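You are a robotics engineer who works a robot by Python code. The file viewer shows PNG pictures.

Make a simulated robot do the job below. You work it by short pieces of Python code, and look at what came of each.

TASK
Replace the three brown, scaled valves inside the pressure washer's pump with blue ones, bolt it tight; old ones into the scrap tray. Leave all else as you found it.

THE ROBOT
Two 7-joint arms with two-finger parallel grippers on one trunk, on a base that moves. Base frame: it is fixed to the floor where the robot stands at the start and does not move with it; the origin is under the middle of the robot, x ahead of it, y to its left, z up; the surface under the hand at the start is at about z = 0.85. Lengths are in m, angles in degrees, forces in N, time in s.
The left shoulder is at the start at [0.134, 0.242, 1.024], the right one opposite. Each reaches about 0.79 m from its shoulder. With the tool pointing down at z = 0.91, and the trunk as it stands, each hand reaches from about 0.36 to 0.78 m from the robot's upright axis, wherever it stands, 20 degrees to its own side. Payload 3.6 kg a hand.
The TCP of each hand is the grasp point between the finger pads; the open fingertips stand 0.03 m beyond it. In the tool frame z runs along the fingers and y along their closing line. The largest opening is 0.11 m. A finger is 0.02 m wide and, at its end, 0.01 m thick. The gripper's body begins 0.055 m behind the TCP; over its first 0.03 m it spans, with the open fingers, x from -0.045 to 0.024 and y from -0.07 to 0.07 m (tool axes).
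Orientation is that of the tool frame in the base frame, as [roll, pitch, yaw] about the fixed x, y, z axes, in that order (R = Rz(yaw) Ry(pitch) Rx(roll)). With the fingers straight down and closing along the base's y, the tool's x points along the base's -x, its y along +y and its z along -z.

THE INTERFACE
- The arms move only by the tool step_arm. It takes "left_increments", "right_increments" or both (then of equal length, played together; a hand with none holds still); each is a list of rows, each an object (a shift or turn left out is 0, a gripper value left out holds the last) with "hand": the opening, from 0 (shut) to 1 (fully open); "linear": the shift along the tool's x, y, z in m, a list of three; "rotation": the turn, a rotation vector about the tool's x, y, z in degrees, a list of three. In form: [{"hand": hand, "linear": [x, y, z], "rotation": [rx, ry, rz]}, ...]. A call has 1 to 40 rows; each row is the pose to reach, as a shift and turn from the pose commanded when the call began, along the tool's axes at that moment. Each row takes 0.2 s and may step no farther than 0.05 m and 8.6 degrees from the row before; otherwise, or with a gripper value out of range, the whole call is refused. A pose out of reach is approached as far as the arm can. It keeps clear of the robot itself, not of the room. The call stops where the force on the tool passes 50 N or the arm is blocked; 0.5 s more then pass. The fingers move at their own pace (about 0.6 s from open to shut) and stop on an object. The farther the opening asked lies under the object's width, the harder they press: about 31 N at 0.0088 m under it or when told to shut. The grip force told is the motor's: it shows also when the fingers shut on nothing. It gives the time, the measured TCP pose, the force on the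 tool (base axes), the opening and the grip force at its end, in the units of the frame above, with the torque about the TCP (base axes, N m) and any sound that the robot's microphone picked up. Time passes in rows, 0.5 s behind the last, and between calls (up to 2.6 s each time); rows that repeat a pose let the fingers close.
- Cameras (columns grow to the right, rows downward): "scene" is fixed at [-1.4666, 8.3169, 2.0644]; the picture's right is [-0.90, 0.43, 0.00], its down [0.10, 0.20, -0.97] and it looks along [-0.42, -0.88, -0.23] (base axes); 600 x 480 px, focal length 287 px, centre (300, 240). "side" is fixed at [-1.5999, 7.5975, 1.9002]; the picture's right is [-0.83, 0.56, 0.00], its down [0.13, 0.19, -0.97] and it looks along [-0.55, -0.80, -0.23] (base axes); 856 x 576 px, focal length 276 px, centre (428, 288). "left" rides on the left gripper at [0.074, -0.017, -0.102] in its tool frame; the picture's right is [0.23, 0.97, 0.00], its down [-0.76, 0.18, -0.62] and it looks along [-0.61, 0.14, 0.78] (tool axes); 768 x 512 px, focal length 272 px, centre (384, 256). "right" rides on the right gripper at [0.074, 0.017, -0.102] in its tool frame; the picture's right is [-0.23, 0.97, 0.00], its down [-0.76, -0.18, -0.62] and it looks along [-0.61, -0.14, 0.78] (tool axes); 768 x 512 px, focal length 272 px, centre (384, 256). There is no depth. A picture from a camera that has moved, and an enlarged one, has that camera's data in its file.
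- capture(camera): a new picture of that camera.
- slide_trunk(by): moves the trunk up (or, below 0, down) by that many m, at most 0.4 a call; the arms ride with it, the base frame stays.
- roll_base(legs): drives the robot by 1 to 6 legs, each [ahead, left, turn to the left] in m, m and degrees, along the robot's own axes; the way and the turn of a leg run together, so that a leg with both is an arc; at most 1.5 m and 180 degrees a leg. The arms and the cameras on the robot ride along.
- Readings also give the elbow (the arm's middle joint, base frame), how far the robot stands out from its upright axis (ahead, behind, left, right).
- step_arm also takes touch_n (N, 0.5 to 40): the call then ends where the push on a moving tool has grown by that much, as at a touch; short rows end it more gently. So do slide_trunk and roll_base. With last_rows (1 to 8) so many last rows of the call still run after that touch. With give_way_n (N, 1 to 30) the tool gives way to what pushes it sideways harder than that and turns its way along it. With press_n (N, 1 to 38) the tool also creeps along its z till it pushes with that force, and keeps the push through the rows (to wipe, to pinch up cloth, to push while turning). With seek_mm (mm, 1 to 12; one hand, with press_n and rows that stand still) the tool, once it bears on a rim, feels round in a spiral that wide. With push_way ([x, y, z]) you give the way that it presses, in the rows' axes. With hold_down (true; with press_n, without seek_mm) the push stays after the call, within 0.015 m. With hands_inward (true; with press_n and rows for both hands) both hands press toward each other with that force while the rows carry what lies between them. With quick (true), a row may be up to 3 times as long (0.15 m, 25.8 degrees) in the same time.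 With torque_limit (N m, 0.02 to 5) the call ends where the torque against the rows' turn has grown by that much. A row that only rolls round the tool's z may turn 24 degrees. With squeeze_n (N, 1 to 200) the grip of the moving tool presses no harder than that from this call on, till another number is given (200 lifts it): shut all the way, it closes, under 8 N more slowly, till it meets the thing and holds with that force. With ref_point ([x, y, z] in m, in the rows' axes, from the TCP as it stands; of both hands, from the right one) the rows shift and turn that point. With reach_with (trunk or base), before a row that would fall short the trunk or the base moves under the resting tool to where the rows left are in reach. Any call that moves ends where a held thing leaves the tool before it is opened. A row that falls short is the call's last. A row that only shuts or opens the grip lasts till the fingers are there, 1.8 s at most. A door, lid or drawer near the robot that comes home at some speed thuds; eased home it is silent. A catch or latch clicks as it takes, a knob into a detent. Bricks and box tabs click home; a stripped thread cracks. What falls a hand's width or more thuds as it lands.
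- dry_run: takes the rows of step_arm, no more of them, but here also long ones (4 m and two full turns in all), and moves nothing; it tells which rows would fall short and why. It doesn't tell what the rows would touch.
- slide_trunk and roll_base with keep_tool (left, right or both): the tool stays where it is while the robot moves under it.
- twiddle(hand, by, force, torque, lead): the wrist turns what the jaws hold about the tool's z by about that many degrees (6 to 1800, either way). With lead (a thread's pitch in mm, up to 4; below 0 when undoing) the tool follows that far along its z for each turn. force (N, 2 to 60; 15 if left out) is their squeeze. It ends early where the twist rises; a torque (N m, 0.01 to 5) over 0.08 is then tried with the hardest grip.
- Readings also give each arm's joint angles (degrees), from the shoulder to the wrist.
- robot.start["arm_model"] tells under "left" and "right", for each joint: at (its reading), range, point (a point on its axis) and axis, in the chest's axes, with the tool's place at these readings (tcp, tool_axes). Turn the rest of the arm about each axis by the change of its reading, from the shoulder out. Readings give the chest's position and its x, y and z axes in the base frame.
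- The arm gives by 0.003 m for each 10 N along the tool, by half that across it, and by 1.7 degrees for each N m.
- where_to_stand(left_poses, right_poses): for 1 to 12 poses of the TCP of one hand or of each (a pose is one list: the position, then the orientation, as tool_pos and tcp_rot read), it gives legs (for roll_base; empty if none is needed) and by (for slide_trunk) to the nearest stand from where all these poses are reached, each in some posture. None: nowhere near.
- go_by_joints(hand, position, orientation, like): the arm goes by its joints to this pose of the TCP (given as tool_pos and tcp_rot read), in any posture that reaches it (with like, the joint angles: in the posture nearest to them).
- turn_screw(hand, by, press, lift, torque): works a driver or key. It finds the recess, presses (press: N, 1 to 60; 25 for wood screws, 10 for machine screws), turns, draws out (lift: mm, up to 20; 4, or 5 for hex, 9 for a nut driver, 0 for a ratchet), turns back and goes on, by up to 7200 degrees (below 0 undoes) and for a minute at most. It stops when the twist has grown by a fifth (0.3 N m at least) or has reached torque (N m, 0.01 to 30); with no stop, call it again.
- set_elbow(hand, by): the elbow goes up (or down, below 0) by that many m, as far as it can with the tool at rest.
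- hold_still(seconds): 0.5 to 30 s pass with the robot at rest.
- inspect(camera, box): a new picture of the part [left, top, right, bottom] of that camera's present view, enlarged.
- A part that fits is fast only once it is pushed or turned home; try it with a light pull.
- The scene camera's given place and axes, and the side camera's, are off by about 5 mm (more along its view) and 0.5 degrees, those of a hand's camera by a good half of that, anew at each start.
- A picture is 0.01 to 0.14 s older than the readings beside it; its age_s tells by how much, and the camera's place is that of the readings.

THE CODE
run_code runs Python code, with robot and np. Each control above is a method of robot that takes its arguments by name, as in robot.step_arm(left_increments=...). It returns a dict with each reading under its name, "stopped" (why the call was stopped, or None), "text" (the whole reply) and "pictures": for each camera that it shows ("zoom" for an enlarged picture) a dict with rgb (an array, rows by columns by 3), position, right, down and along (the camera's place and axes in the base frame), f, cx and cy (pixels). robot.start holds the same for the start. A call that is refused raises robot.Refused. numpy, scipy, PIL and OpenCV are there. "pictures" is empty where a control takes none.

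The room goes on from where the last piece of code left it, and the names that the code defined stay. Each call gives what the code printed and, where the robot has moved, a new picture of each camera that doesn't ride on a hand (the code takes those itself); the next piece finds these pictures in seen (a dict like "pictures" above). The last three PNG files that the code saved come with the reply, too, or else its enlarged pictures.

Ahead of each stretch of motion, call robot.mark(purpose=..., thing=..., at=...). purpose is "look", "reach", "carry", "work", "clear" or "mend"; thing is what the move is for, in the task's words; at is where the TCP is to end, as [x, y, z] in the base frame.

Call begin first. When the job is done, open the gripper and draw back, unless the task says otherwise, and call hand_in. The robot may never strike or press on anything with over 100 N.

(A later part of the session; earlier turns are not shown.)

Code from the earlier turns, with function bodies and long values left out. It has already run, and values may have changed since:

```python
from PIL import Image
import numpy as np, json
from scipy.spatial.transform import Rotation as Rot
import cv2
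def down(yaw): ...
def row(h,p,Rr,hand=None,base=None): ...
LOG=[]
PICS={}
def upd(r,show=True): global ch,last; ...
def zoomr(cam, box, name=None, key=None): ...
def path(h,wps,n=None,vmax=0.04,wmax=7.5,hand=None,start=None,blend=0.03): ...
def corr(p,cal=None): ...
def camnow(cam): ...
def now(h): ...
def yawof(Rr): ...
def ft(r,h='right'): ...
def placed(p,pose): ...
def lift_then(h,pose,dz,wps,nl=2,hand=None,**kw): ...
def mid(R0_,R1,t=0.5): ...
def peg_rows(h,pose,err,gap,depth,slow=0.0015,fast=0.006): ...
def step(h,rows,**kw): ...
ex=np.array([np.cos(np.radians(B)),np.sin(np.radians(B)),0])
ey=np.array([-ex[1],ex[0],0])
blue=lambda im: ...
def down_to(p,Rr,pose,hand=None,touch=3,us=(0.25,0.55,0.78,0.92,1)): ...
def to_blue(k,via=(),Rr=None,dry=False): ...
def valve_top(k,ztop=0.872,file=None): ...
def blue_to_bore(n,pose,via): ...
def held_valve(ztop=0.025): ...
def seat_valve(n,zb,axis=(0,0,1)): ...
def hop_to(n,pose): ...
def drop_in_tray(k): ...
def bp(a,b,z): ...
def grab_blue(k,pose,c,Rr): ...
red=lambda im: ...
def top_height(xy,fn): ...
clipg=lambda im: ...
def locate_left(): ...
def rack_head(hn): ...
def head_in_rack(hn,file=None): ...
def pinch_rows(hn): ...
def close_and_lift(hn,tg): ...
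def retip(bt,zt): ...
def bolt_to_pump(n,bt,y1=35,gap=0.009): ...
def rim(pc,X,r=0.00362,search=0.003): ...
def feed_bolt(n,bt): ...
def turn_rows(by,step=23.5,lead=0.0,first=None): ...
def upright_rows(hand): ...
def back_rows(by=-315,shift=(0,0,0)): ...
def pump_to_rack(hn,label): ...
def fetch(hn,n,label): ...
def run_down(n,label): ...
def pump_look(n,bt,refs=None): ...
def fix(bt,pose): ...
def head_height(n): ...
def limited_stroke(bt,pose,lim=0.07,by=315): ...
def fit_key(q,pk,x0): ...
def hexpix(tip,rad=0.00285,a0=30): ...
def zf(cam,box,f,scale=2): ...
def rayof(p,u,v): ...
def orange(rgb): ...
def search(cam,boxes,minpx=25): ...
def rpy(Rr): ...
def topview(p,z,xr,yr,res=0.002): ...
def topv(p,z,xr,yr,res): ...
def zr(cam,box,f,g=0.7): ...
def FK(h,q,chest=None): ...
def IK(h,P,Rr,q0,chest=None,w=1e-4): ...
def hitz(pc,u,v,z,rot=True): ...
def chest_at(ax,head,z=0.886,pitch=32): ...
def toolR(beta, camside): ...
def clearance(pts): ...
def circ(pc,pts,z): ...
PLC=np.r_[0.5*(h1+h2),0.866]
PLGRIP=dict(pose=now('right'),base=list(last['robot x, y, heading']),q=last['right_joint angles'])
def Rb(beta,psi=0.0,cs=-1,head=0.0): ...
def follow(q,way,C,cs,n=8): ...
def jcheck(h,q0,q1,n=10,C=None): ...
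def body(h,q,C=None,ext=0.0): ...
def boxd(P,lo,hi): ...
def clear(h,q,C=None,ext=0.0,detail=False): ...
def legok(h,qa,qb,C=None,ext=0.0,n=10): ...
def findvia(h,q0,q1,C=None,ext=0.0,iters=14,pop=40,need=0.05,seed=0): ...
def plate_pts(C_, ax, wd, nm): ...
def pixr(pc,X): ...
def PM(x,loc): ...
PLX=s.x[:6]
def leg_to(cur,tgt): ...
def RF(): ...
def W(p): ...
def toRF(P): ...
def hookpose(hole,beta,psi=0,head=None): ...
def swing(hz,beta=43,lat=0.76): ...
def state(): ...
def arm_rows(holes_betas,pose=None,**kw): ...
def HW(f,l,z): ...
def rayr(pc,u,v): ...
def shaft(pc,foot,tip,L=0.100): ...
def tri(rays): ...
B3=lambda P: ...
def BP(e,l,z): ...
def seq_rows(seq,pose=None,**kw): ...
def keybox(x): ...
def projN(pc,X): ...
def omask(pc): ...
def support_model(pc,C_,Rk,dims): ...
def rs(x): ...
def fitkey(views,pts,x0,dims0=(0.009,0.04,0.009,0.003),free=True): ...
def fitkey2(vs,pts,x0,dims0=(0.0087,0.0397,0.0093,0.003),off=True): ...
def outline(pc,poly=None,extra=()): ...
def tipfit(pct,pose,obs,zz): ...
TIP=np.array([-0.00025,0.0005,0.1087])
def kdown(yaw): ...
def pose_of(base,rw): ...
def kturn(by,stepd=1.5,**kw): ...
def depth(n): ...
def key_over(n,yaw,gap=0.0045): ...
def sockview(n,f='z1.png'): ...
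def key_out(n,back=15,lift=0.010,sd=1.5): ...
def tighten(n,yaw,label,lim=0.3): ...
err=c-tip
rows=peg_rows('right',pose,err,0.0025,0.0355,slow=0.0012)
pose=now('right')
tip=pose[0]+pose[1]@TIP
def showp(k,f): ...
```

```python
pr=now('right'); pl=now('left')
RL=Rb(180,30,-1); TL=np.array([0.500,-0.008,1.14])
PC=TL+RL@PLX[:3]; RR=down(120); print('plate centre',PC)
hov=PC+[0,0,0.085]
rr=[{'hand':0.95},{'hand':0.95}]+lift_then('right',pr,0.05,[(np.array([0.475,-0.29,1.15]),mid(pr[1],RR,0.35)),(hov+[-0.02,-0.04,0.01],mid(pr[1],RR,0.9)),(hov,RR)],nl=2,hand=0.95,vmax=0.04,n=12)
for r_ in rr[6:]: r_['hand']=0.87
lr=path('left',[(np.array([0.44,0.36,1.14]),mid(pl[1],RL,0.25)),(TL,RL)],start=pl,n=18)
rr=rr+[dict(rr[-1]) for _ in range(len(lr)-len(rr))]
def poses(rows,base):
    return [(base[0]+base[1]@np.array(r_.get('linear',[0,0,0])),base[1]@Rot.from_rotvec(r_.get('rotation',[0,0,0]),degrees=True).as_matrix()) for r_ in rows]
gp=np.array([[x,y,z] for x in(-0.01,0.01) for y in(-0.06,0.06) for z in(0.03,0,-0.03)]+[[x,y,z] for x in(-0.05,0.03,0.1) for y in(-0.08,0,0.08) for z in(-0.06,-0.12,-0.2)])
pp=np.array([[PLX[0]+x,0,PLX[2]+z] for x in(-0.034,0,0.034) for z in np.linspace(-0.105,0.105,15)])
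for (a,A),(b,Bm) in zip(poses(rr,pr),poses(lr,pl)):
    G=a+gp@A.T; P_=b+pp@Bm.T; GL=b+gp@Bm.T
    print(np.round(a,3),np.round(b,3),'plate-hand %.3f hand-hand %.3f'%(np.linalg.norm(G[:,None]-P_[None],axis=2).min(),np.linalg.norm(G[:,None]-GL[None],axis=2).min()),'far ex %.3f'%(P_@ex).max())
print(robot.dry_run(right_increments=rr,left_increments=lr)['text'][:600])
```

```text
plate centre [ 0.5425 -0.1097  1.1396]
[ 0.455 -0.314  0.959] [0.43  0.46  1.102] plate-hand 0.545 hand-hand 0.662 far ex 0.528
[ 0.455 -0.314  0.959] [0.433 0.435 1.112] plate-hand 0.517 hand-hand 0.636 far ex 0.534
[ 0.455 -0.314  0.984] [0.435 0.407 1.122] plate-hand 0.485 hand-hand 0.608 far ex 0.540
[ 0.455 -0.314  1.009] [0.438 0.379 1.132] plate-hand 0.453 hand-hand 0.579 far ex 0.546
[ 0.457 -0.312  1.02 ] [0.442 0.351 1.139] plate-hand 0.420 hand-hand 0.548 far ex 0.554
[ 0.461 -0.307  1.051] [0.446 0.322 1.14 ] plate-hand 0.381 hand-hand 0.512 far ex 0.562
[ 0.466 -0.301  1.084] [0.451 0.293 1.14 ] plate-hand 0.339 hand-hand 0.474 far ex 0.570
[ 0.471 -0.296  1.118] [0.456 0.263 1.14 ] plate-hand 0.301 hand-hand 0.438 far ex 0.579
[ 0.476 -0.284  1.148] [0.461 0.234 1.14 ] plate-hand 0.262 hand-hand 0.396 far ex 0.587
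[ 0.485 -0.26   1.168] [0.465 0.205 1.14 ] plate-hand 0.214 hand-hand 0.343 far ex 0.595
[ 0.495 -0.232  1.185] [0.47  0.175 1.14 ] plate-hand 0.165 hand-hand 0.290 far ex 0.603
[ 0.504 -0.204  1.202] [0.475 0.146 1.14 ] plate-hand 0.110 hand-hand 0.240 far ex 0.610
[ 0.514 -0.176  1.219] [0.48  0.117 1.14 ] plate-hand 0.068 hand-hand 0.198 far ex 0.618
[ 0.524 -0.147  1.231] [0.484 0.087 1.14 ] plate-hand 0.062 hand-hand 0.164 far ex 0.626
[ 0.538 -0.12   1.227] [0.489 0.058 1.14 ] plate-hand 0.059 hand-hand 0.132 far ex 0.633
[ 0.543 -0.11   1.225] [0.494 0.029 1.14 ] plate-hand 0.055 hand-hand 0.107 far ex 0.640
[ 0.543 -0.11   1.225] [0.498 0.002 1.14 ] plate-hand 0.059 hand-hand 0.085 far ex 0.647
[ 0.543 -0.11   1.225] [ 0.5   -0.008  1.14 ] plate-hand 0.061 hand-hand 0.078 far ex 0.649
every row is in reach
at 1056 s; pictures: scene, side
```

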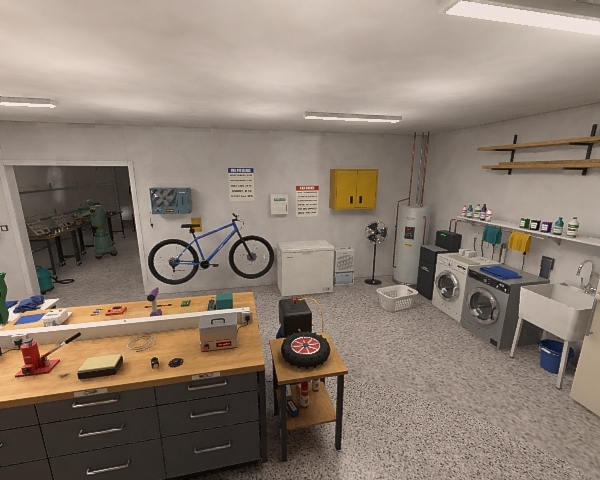

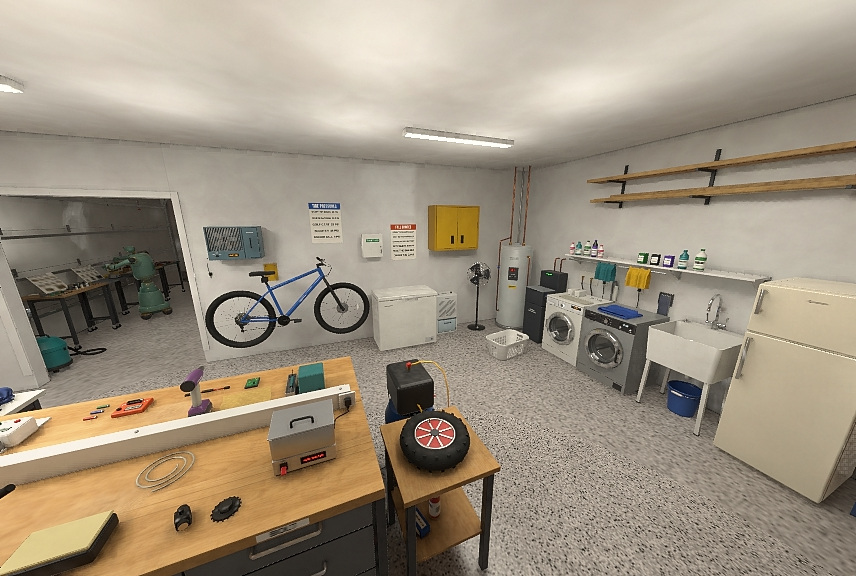

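```python
p=camnow('left')
def ray(p,u,v):
    u,v=768-u,512-v
    d=np.array(p['along'])+(u-p['cx'])/p['f']*np.array(p['right'])+(v-p['cy'])/p['f']*np.array(p['down']); return np.array(p['position']),d
o,d=ray(p,547,292); X=o+d*(0.85-o[2])/d[2]; print('bottom',X,X@ex,X@ey)
o,d=ray(p,398,320); t=(X@ey-o@ey)/(d@ey); Y=o+d*t; print('top',Y,Y@ex,Y@ey)
for (b,Bm) in poses(lr,pl)[::2]:
    P_=b+pp@Bm.T; m=P_@ey>X@ey-0.02
    if m.any(): print('ex max over the sheet %.3f z %.3f'%((P_[m]@ex).max(),P_[m][:,2].min()))
```

```text
bottom [0.5561 0.0807 0.85  ] 0.52621578330966 0.19698233827643616
top [0.6947 0.0505 1.1105] 0.6681381751581783 0.1969823382764362
ex max over the sheet 0.528 z 1.102
ex max over the sheet 0.540 z 1.122
ex max over the sheet 0.554 z 1.138
ex max over the sheet 0.570 z 1.140
ex max over the sheet 0.587 z 1.140
ex max over the sheet 0.567 z 1.140
ex max over the sheet 0.517 z 1.140
at 1056 s; pictures: none, as the robot has not moved
```

```python
robot.mark(purpose='clear',thing='hex key in its rack',at=(pr[0]+[0,0,0.06]).tolist())
rows=[{'hand':0.95}]+[row('right',pr[0]+[0,0,z],pr[1],0.95,base=pr) for z in (0.012,0.035,0.06)]
r=step('right',rows)
zr('right',[0,0,768,512],'z1.png')
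assert not r.get('stopped') and r['right_grip_width']>0.10
pr=now('right'); pl=now('left')
rr=path('right',[(np.array([0.475,-0.29,1.16]),mid(pr[1],RR,0.35)),(hov+[-0.02,-0.04,0.01],mid(pr[1],RR,0.9)),(hov,RR)],start=pr,hand=0.87,n=12)
lr=path('left',[(np.array([0.44,0.36,1.14]),mid(pl[1],RL,0.25)),(TL,RL)],start=pl,n=15)
rr=rr+[dict(rr[-1]) for _ in range(len(lr)-len(rr))]
dm=min(np.linalg.norm((a+gp@A.T)[:,None]-(b+pp@Bm.T)[None],axis=2).min() for (a,A),(b,Bm) in zip(poses(rr,pr),poses(lr,pl))); print(dm)
d=robot.dry_run(right_increments=rr,left_increments=lr)['text']; print(d[:300]); assert 'every row is in reach' in d and dm>0.045
robot.mark(purpose='carry',thing='borrowed clear plate, over to the right hand',at=TL.tolist())
r=upd(robot.step_arm(right_increments=rr,left_increments=lr),False); print(ft(r),ft(r,'left'),r['right_joint angles'],r['left_joint angles'])
zr('right',[0,0,768,512],'z2.png'); zr('left',[0,0,768,512],'z3.png')
```

```text
z 1.0173 yaw 168.3 F [0.1, 0.4, 0.0] T [-0.01, -0.02, 0.01] q7 5 w 0.1042   | off mm [ 1.5  1.8 -2. ] deg [ 0.02 -0.02  0.32]
0.05492584764383001
every row is in reach
z 1.2281 yaw 119.9 F [-0.5, -0.9, 0.5] T [0.02, -0.02, 0.02] q7 52 w 0.0954   z 1.1410 yaw -150.1 F [0.7, -0.6, -1.1] T [0.08, 0.02, -0.01] q7 22 w 0.0046   [136.6, 30.8, -104.6, 72.1, -110.1, 132.6, 52.3] [101.5, 23.2, -96.9, 115.4, -1.1, -37.8, 21.6]
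at 1063 s; pictures: scene, side, z1.png, z2.png, z3.png
```

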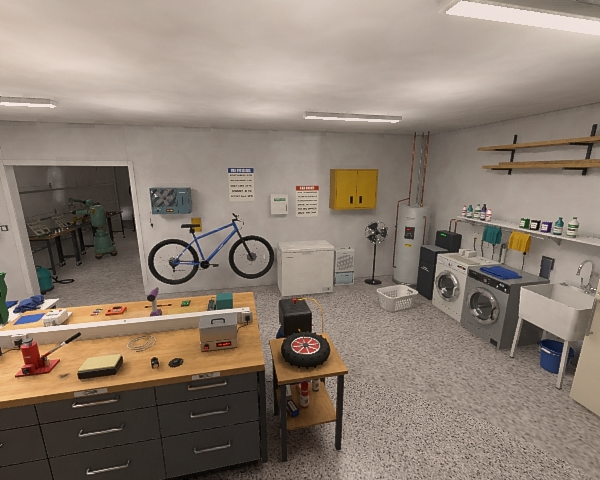

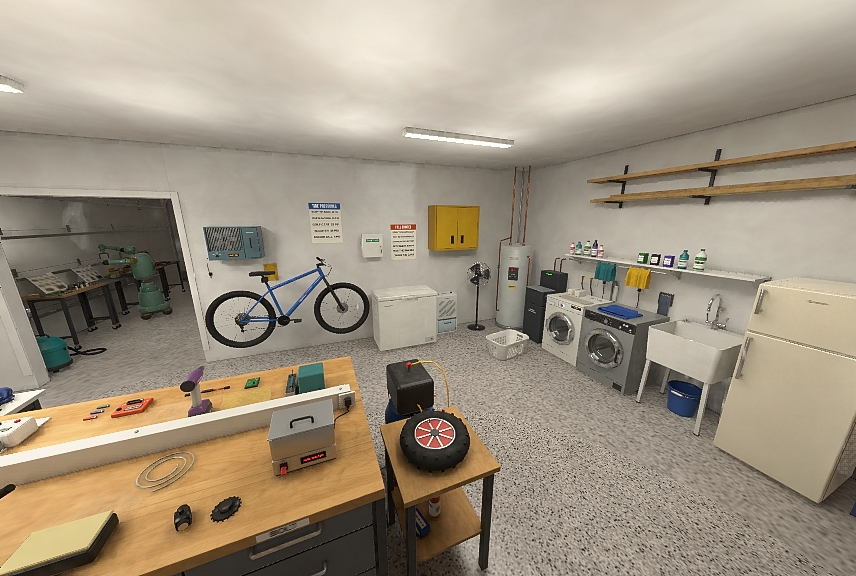

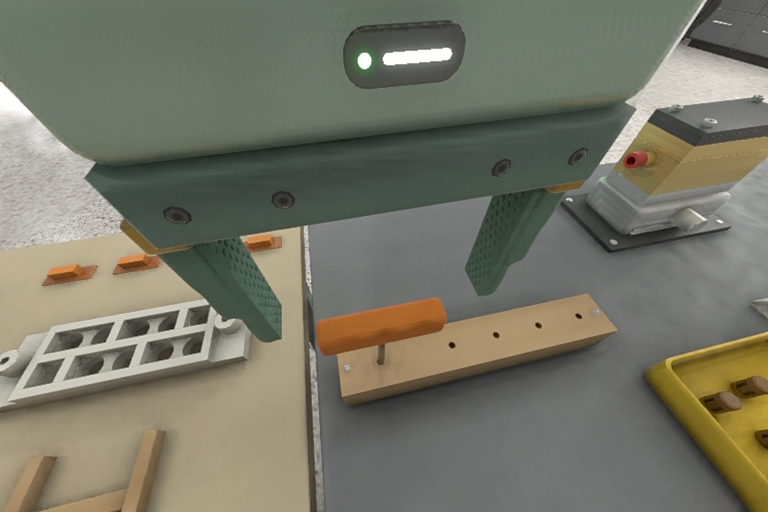

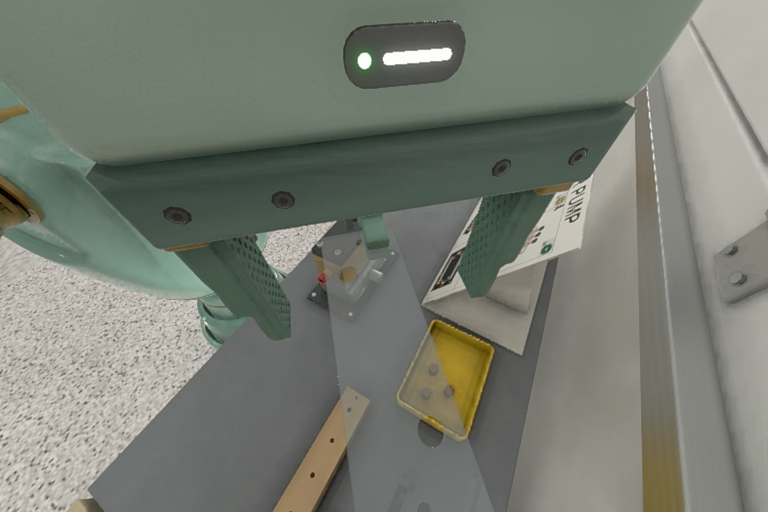

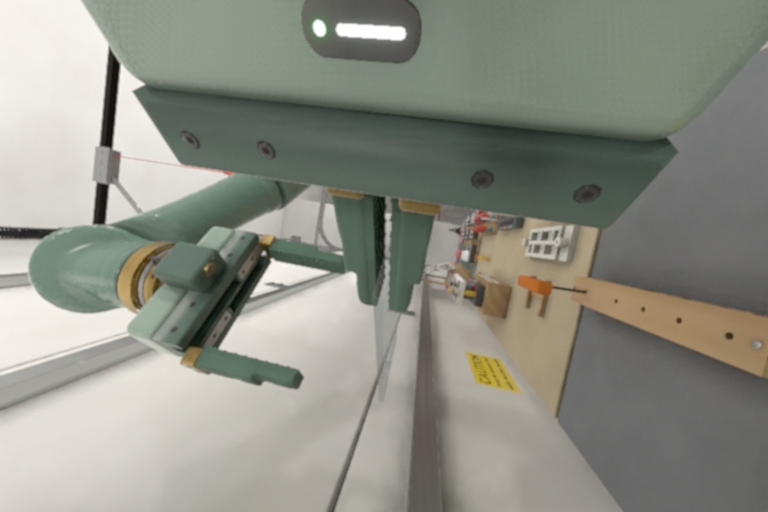

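```python
pr=now('right'); pl=now('left'); p=placed(camnow('right'),pr)
PC=pl[0]+pl[1]@PLX[:3]; print(PC,pr[0])
def projp(p,X):
    d=np.asarray(X)-p['position']; z=d@p['along']; return np.stack([p['cx']+p['f']*(d@p['right'])/z,p['cy']+p['f']*(d@p['down'])/z],-1)
def planeview(p,C,u,v,hu,hv,res=0.0003,g=1.0):
    a=np.arange(-hu,hu,res); b=np.arange(-hv,hv,res)
    X=C+a[None,:,None]*u+b[:,None,None]*v; uv=projp(p,X).astype(np.float32)
    im=cv2.remap(np.asarray(p['rgb']).astype(np.uint8),uv[...,0]-0.5,uv[...,1]-0.5,cv2.INTER_CUBIC); return np.ascontiguousarray(im),lambda x,y:(int((x+hu)/res),int((y+hv)/res))
im,q=planeview(p,PC+[0,0,0.0023],pl[1][:,2],-pl[1][:,0],0.14,0.07)
im=np.ascontiguousarray(np.clip((im.astype(float)-70)*2.2,0,255).astype(np.uint8))
for x in np.arange(-0.105,0.106,0.021):
    for y in(-0.0335,0.0335): cv2.circle(im,q(x,y),2,(255,0,0),-1)
cv2.drawMarker(im,q(0,0),(255,0,0))
Image.fromarray(im).save('z1.png')
# reference: plate at its place
p1=corr(PICS['PL1']); Rp=PLGRIP['pose'][1]
im,q=planeview(p1,PLC+[0,0,0.002],Rp[:,0],-np.cross([0,0,1],Rp[:,0]),0.14,0.07)
for x in np.arange(-0.105,0.106,0.021):
    for y in(-0.0335,0.0335): cv2.circle(im,q(x,y),2,(255,0,0),-1)
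cv2.drawMarker(im,q(0,0),(255,0,0)); Image.fromarray(im).save('z2.png')
```

```text
[ 0.5431 -0.1091  1.1404] [ 0.5429 -0.1096  1.2275]
at 1063 s; pictures: z1.png, z2.png
```

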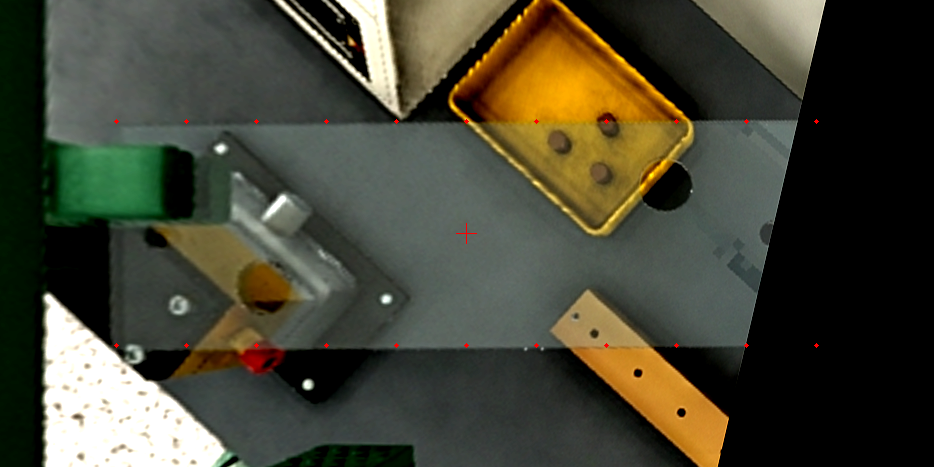

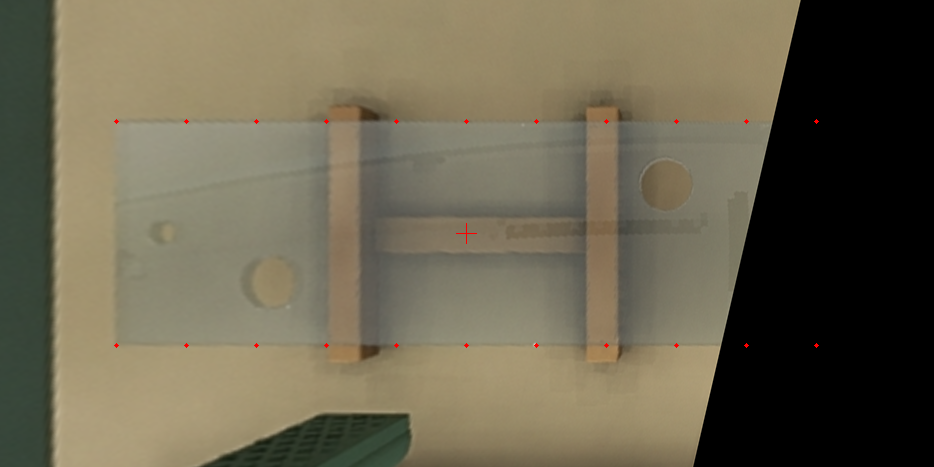

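```python
tg=PC+[0,0,0.0195]-pl[1][:,0]*0.0005
robot.mark(purpose='reach',thing='borrowed clear plate',at=tg.tolist())
Rg=down(yawof(np.c_[pl[1][:,2],np.cross([0,0,-1],pl[1][:,2]),[0,0,-1]])); print(yawof(Rg))
assert abs(yawof(Rg)-120)<2
rows=[row('right',pr[0]+(tg-pr[0])*u,Rg,0.78,base=pr) for u in (0.2,0.5,0.78,0.94,1)]
r=step('right',rows)
a=now('right'); b=now('left'); print('plate centre in right tool',a[1].T@(b[0]+b[1]@PLX[:3]-a[0]))
zr('right',[0,0,768,512],'z1.png'); zr('left',[0,0,768,512],'z2.png')
```

```text
119.94811102501117
z 1.1582 yaw 119.9 F [0.0, 0.2, 0.5] T [-0.01, -0.02, 0.0] q7 64 w 0.0863   | off mm [ 0.9 -2.1 -1.5] deg [-0.05 -0.36 -0.03]
plate centre in right tool [-0.0022 -0.0005  0.0176]
at 1064 s; pictures: scene, side, z1.png, z2.png
```

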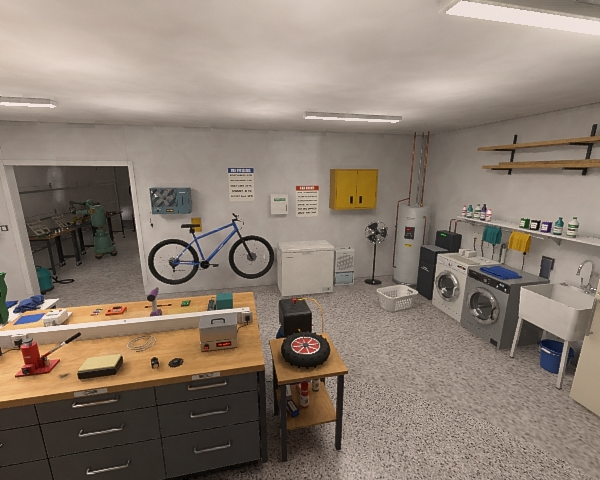

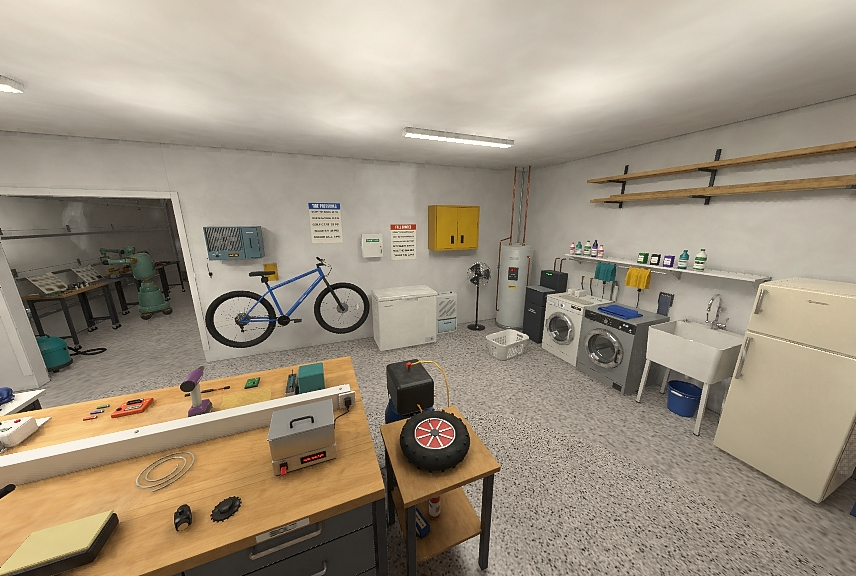

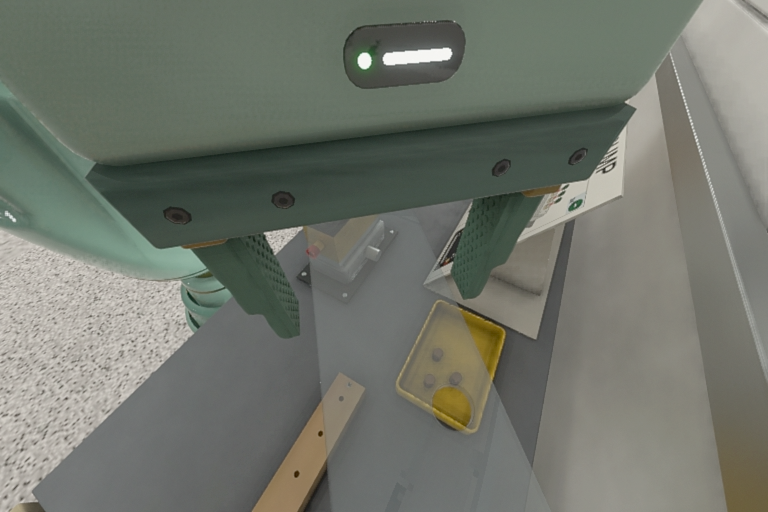

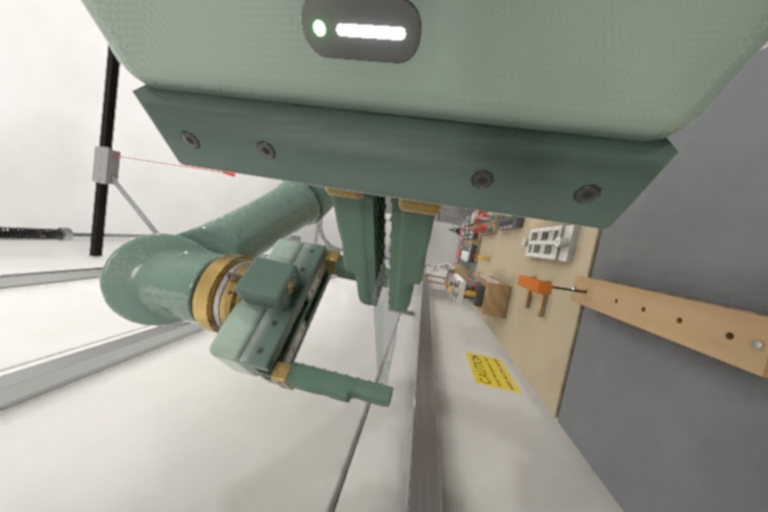

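```python
r=step('right',[{'linear':[-0.001,0,-0.0012],'hand':0.68},{'linear':[-0.001,0,-0.0012],'hand':0.0}],squeeze_n=20)
print(r['right_grip_width'],r['right_grip_force'],r['left_contact_force'],r['left_wrist_torque'])
a=now('right'); b=now('left'); PIN=a[1].T@(b[0]+b[1]@PLX[:3]-a[0]); print('plate centre in right tool',PIN)
zr('right',[0,0,768,512],'z1.png')
```

```text
z 1.1603 yaw 119.9 F [0.4, 0.5, 0.0] T [-0.07, -0.02, -0.03] q7 63 w 0.0675   | off mm [0.3 0.6 1.1] deg [-0.04  0.04  0.02]
0.0675 18.2 [-0.5, 0.5, -0.4] [0.11, 0.04, -0.04]
plate centre in right tool [-0.0013  0.0001  0.0197]
at 1066 s; pictures: scene, side, z1.png
```

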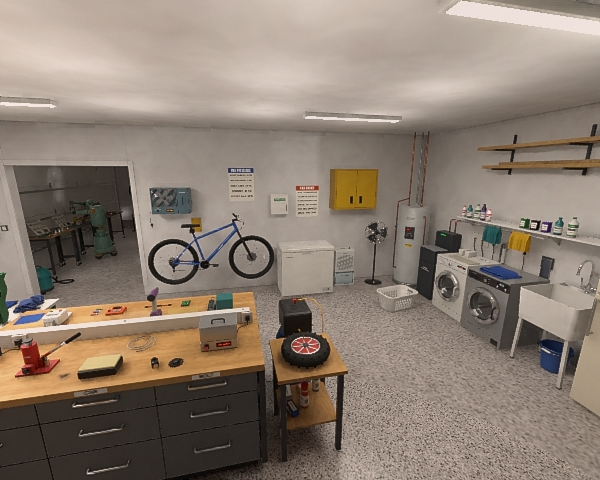

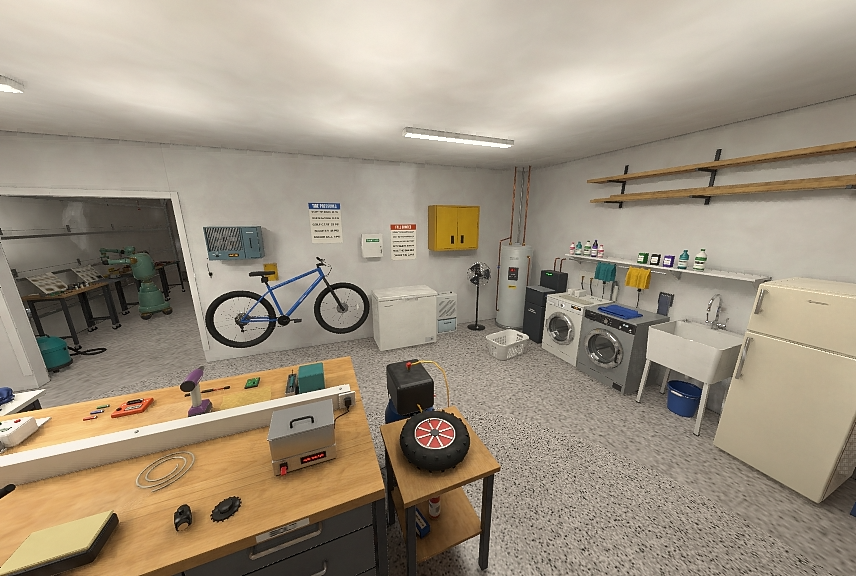

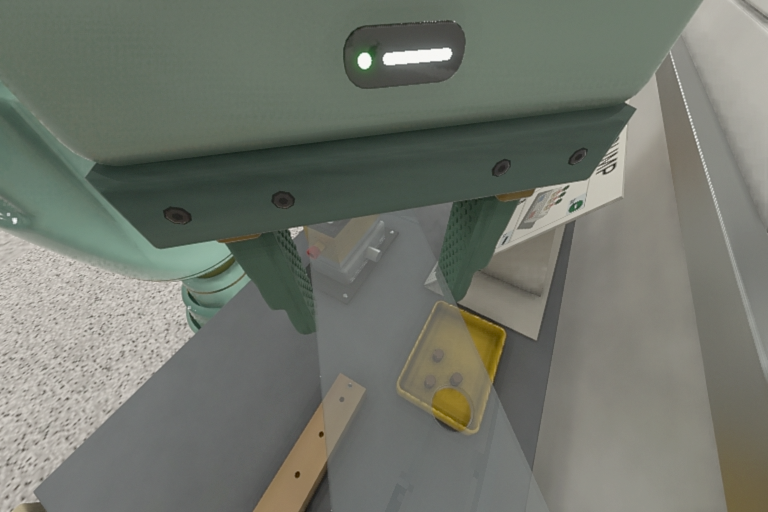

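```python
pr=now('right'); pl=now('left')
RPK=Rb(180,50,-1); PK=np.array([0.36,0.40,1.15])
Rp=down(77.7); hovP=PLC-Rp@PIN+[0,0,0.025]
lr=[{'hand':0.3}]+path('left',[(pl[0]-pl[1][:,2]*0.07,pl[1]),(PK,RPK)],start=pl,n=19,blend=0.03)
for k,r_ in enumerate(lr): r_['hand']=0.3 if k<4 else 1.0
rr=[{} for _ in range(4)]+path('right',[(np.array([0.49,-0.40,1.10]),mid(pr[1],Rp,0.7)),(hovP+[0.004,0,0.085],Rp),(hovP,Rp)],start=pr,n=len(lr)-4+2,vmax=0.035)
lr=lr+[dict(lr[-1]) for _ in range(len(rr)-len(lr))]
pp2=np.array([[PIN[0]+x,y,PIN[2]] for x in np.linspace(-0.105,0.105,15) for y in(-0.034,0,0.034)])
KEYP=np.array([0.454,-0.313,0.967])+np.linspace(-0.04,0.04,5)[:,None]*ey
for (a,A),(b,Bm) in zip(poses(rr,pr),poses(lr,pl)):
    P_=a+pp2@A.T; GL=b+gp@Bm.T
    print(np.round(a,3),np.round(b,3),'plate-key %.3f'%np.linalg.norm(P_[:,None]-KEYP[None],axis=2).min())
print(robot.dry_run(right_increments=rr,left_increments=lr)['text'][:600])
```

```text
[ 0.543 -0.11   1.161] [ 0.5   -0.007  1.141] plate-key 0.210
[ 0.543 -0.11   1.161] [ 0.496 -0.     1.141] plate-key 0.210
[ 0.543 -0.11   1.161] [0.485 0.02  1.141] plate-key 0.210
[ 0.543 -0.11   1.161] [0.473 0.041 1.141] plate-key 0.210
[ 0.541 -0.121  1.158] [0.463 0.064 1.141] plate-key 0.203
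[ 0.536 -0.152  1.152] [0.455 0.087 1.142] plate-key 0.186
[ 0.53  -0.185  1.145] [0.448 0.111 1.143] plate-key 0.170
[ 0.523 -0.218  1.138] [0.441 0.134 1.143] plate-key 0.157
[ 0.517 -0.252  1.131] [0.434 0.158 1.144] plate-key 0.147
[ 0.511 -0.285  1.124] [0.427 0.181 1.144] plate-key 0.138
[ 0.505 -0.318  1.117] [0.419 0.205 1.145] plate-key 0.130
[ 0.499 -0.352  1.11 ] [0.412 0.229 1.146] plate-key 0.123
[ 0.493 -0.385  1.103] [0.405 0.252 1.146] plate-key 0.116
[ 0.486 -0.415  1.089] [0.398 0.276 1.147] plate-key 0.102
[ 0.479 -0.443  1.07 ] [0.391 0.3   1.147] plate-key 0.083
[ 0.472 -0.47   1.05 ] [0.383 0.323 1.148] plate-key 0.064
[ 0.465 -0.498  1.031] [0.376 0.347 1.149] plate-key 0.057
[ 0.458 -0.525  1.011] [0.369 0.37  1.149] plate-key 0.067
[ 0.452 -0.544  0.987] [0.362 0.392 1.15 ] plate-key 0.081
[ 0.45  -0.547  0.954] [0.36 0.4  1.15] plate-key 0.090
[ 0.449 -0.547  0.922] [0.36 0.4  1.15] plate-key 0.106
[ 0.448 -0.547  0.911] [0.36 0.4  1.15] plate-key 0.114
left hand would fall short: row 9, 10, 11, 12, 13, 14, 15, 16, 17, 18, 19, 20, 21, 22 (row 9: joint 4 at its end (1 is at the shoulder); short by 0.011 m and 1.0 degrees; the last pose is in reach with the trunk moved by 0.1 m; with reach_with the robot looks for a place from which the rows are in reach)
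at 1066 s; pictures: scene, side
```

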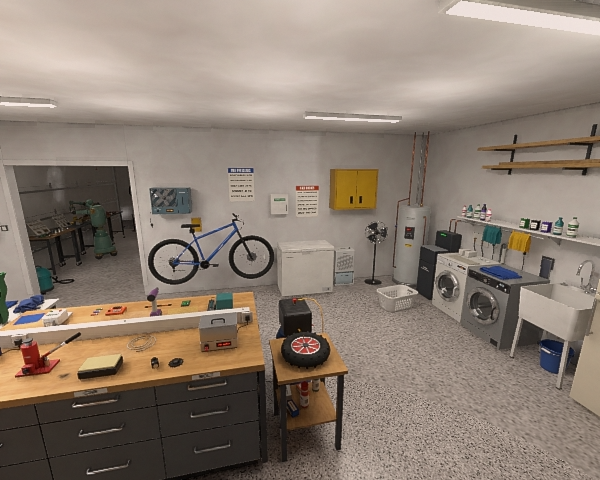

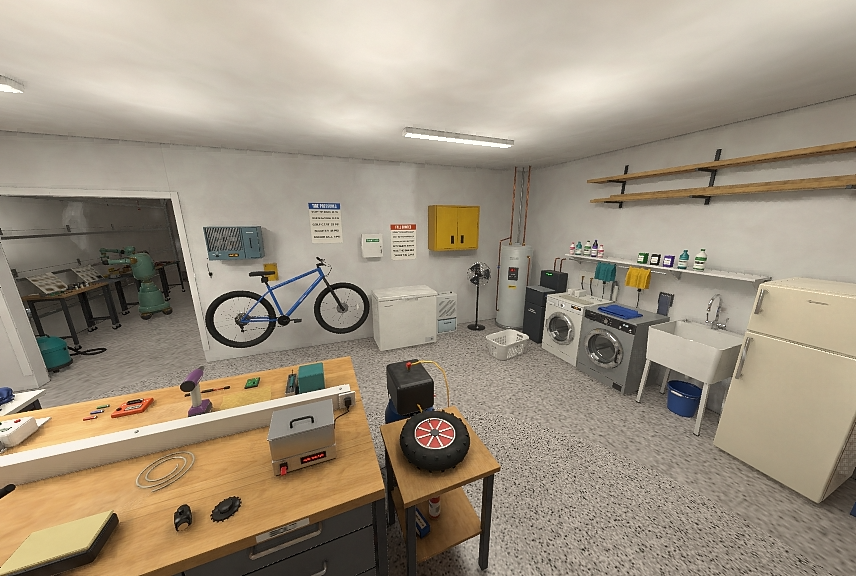

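```python
for PK,psi,be in ((np.array([0.43,0.44,1.15]),40,170),(np.array([0.43,0.44,1.15]),50,180),(np.array([0.44,0.46,1.14]),55,180)):
    RPK=Rb(be,psi,-1)
    lr=[{'hand':0.3}]+path('left',[(pl[0]-pl[1][:,2]*0.06,pl[1]),(np.array([0.465,0.22,1.145]),mid(pl[1],RPK,0.45)),(PK,RPK)],start=pl,n=len(rr)-1,blend=0.03)
    for k,r_ in enumerate(lr): r_['hand']=0.3 if k<4 else 1.0
    d=robot.dry_run(right_increments=rr,left_increments=lr)['text']; print(PK,psi,be,RPK[:,2],d[:300])
    if 'every row' in d: break
print([np.round(b,3) for b,_ in poses(lr,pl)][:6])
```

```text
[0.43 0.44 1.15] 40 170 [ 0.633  -0.7544 -0.1736] every row is in reach
[array([ 0.5  , -0.007,  1.141]), array([ 0.497, -0.   ,  1.141]), array([0.486, 0.018, 1.141]), array([0.476, 0.039, 1.141]), array([0.471, 0.061, 1.142]), array([0.469, 0.085, 1.142])]
at 1066 s; pictures: scene, side
```

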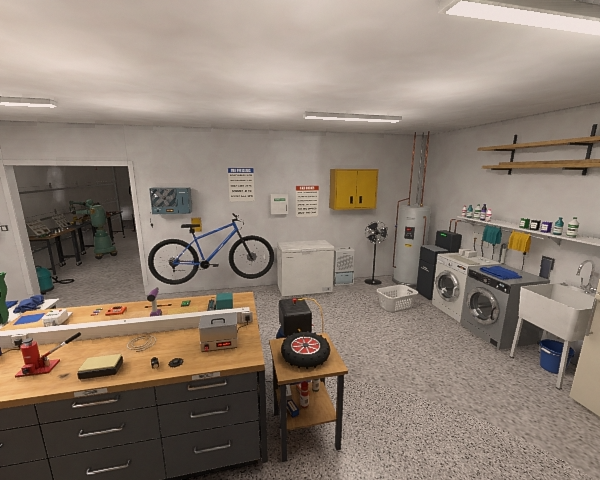

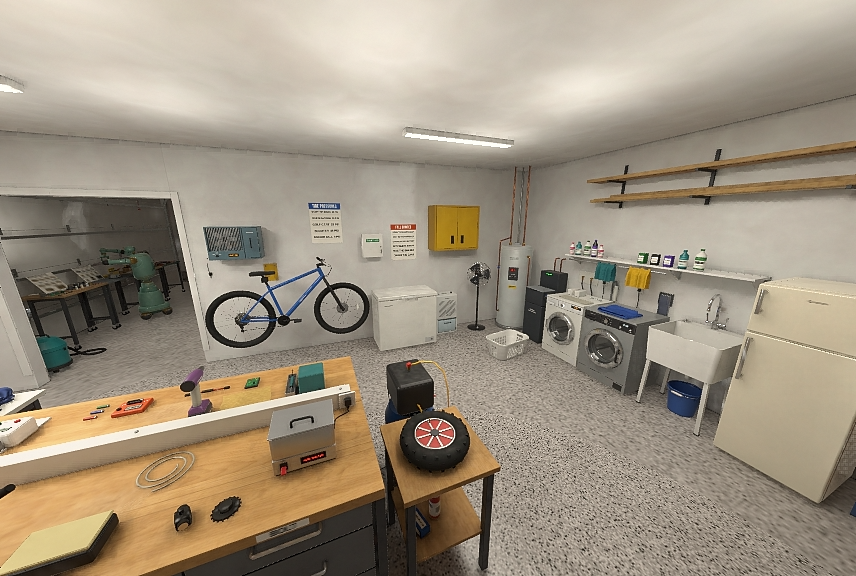

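```python
robot.mark(purpose='clear',thing='left hand off the borrowed plate',at=(pl[0]-pl[1][:,2]*0.05).tolist())
r=step('left',[{'hand':0.3},{'hand':0.3,'linear':[0,0,-0.012]},{'hand':0.3,'linear':[0,0,-0.032]},{'hand':0.3,'linear':[0,0,-0.05]}])
print(r['right_grip_width'],r['right_contact_force'],r['right_wrist_torque'])
assert not r.get('stopped') and abs(r['right_grip_width']-0.0675)<0.001
pr=now('right'); pl=now('left')
rr=path('right',[(np.array([0.485,-0.43,1.10]),mid(pr[1],Rp,0.75)),(hovP+[0.004,0,0.09],Rp),(hovP,Rp)],start=pr,vmax=0.035)
lr=path('left',[(np.array([0.465,0.22,1.145]),mid(pl[1],RPK,0.45)),(PK,RPK)],start=pl,n=len(rr),hand=1.0)
d=robot.dry_run(right_increments=rr,left_increments=lr)['text']; assert 'every row' in d, d
robot.mark(purpose='carry',thing='borrowed clear plate back onto its rails',at=(hovP-[0,0,0.025]).tolist())
r=upd(robot.step_arm(right_increments=rr,left_increments=lr),False); print(ft(r),'\n',ft(r,'left'),r['right_joint angles'],r['left_joint angles'])
zr('right',[0,0,768,512],'z1.png',1.0)
pr=now('right'); p=placed(camnow('right'),pr); print(pr[0],pr[0]+pr[1]@PIN-PLC)
Rp0=PLGRIP['pose'][1]
im,q=planeview(p,PLC+[0,0,0.002],Rp0[:,0],-np.cross([0,0,1],Rp0[:,0]),0.14,0.07)
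im0,q=planeview(p1,PLC+[0,0,0.002],Rp0[:,0],-np.cross([0,0,1],Rp0[:,0]),0.14,0.07)
im2,q=planeview(p,np.r_[PLC[:2],(pr[0]+pr[1]@PIN)[2]+0.002],Rp0[:,0],-np.cross([0,0,1],Rp0[:,0]),0.14,0.07)
for m in(im,im0,im2):
    for x in np.arange(-0.105,0.106,0.021):
        for y in(-0.0335,0.0335): cv2.circle(m,q(x,y),2,(255,0,0),-1)
Image.fromarray(np.vstack([im0,im,im2])).save('z2.png')
```

```text
z 1.1387 yaw -150.1 F [-0.4, -0.4, 0.6] T [0.02, 0.0, -0.01] q7 23 w 0.0327   | off mm [-1.3 -0.4 -2.7] deg [ 0.07 -0.02 -0.  ]
0.0674 [0.1, 0.8, -0.2] [0.0, 0.01, -0.02]
z 0.9079 yaw 77.5 F [-0.3, -0.2, 0.3] T [0.01, 0.0, 0.02] q7 58 w 0.0674   
 z 1.1527 yaw -139.9 F [-0.3, 0.4, 0.5] T [-0.01, 0.04, -0.01] q7 31 w 0.1103   [107.2, 76.5, -115.8, 60.2, -105.3, 89.4, 58.1] [144.9, 110.1, -121.1, 126.4, -57.9, 47.7, 30.8]
[ 0.4462 -0.5465  0.9084] [-0.0018  0.0008  0.0227]
at 1072 s; pictures: scene, side, z1.png, z2.png
```

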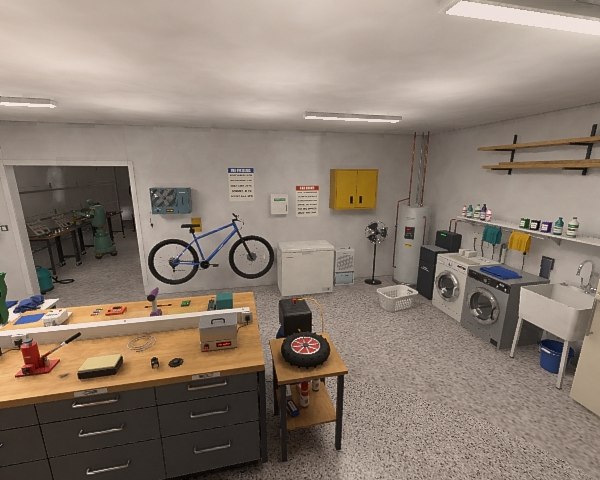

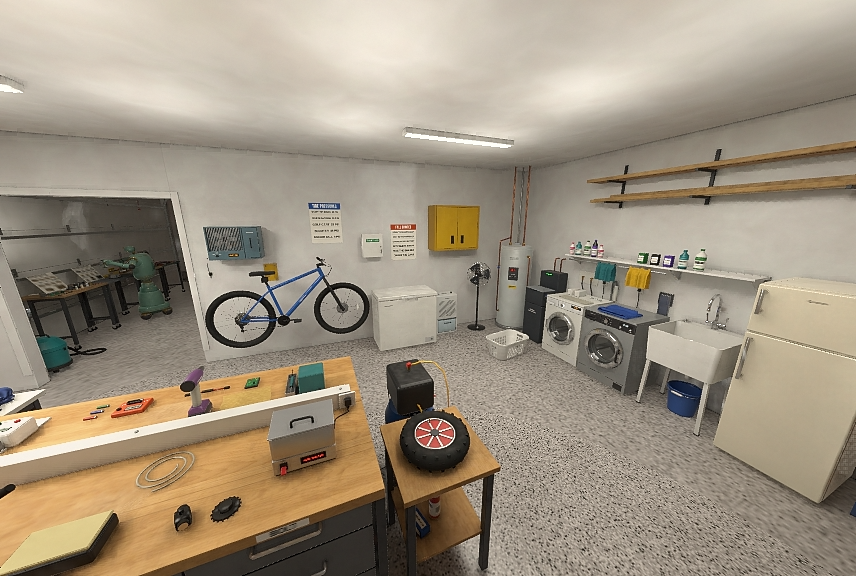

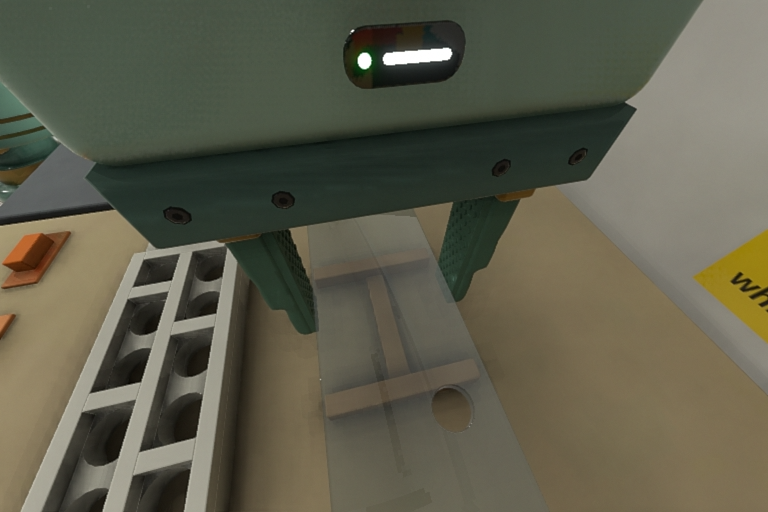

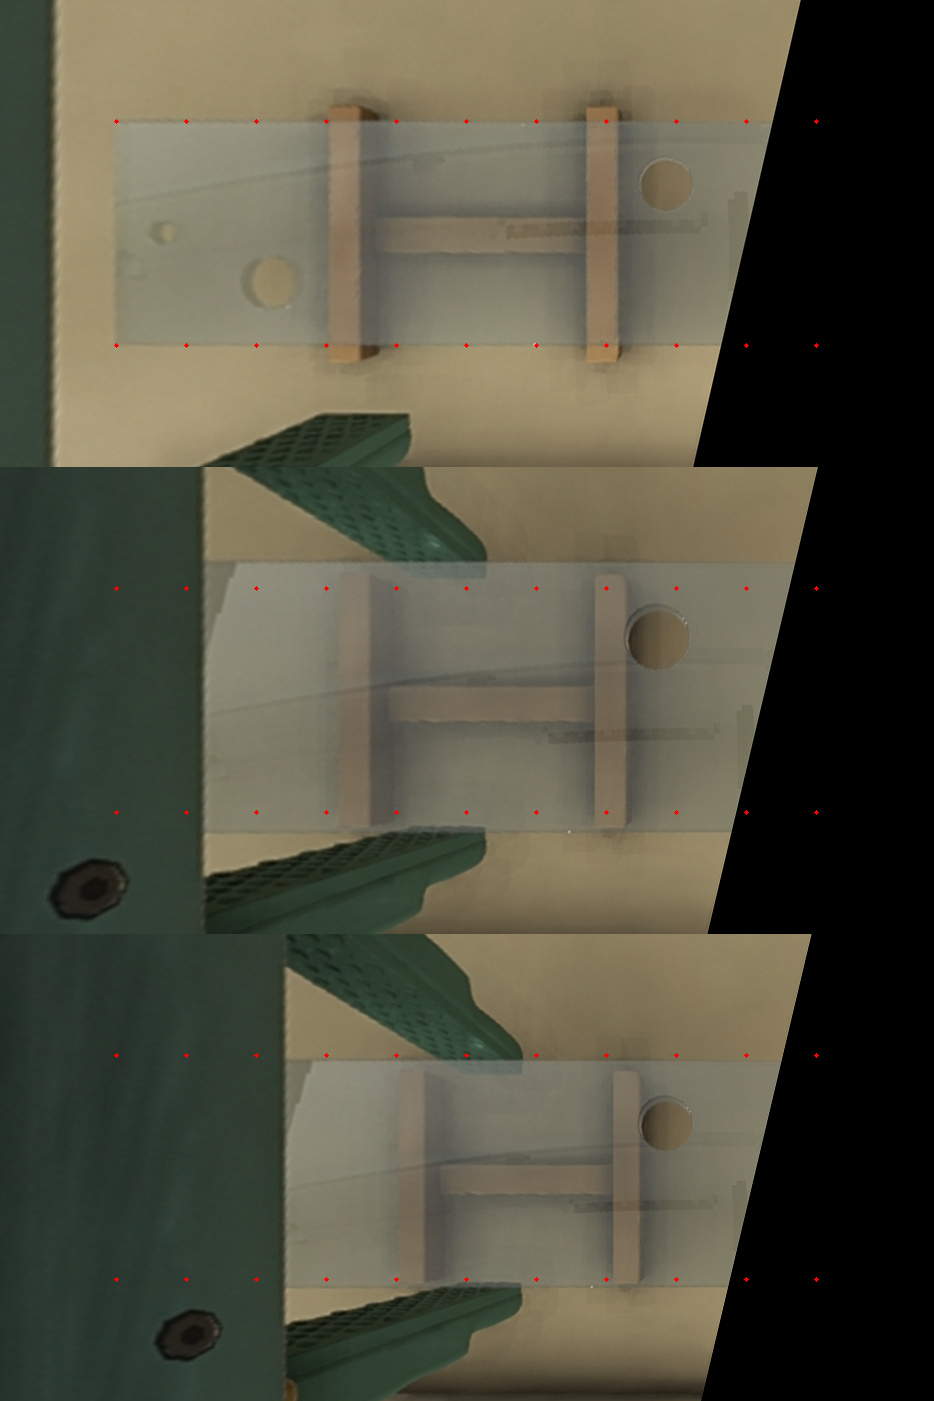

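```python
v=-np.cross([0,0,1],Rp0[:,0])
tg=pr[0]+Rp0[:,0]*0.0026-v*0.0018+[0,0,-0.0245]; print(tg,v)
r=down_to(tg,Rp,pr,touch=2.5,us=(0.25,0.5,0.7,0.83,0.92,1))
a=now('right'); print(a[0],a[0]+a[1]@PIN-PLC)
zr('right',[0,0,768,512],'z1.png',1.0); showp('PL3','z2.png')
```

```text
[ 0.4474 -0.5494  0.8839] [-0.9773  0.212  -0.    ]
z 0.8829 yaw 77.6 F [-0.6, -0.1, 0.0] T [-0.01, 0.01, 0.0] q7 58 w 0.0674   | off mm [-0.3 -1.  -0.8] deg [ 0.02 -0.06 -0.12]
[ 0.447  -0.5503  0.8831] [-0.0009 -0.0031 -0.0026]
PL3 [ 0.4498 -0.5483  0.885 ] 77.7 0.0675
at 1074 s; pictures: scene, side, z1.png, z2.png
```

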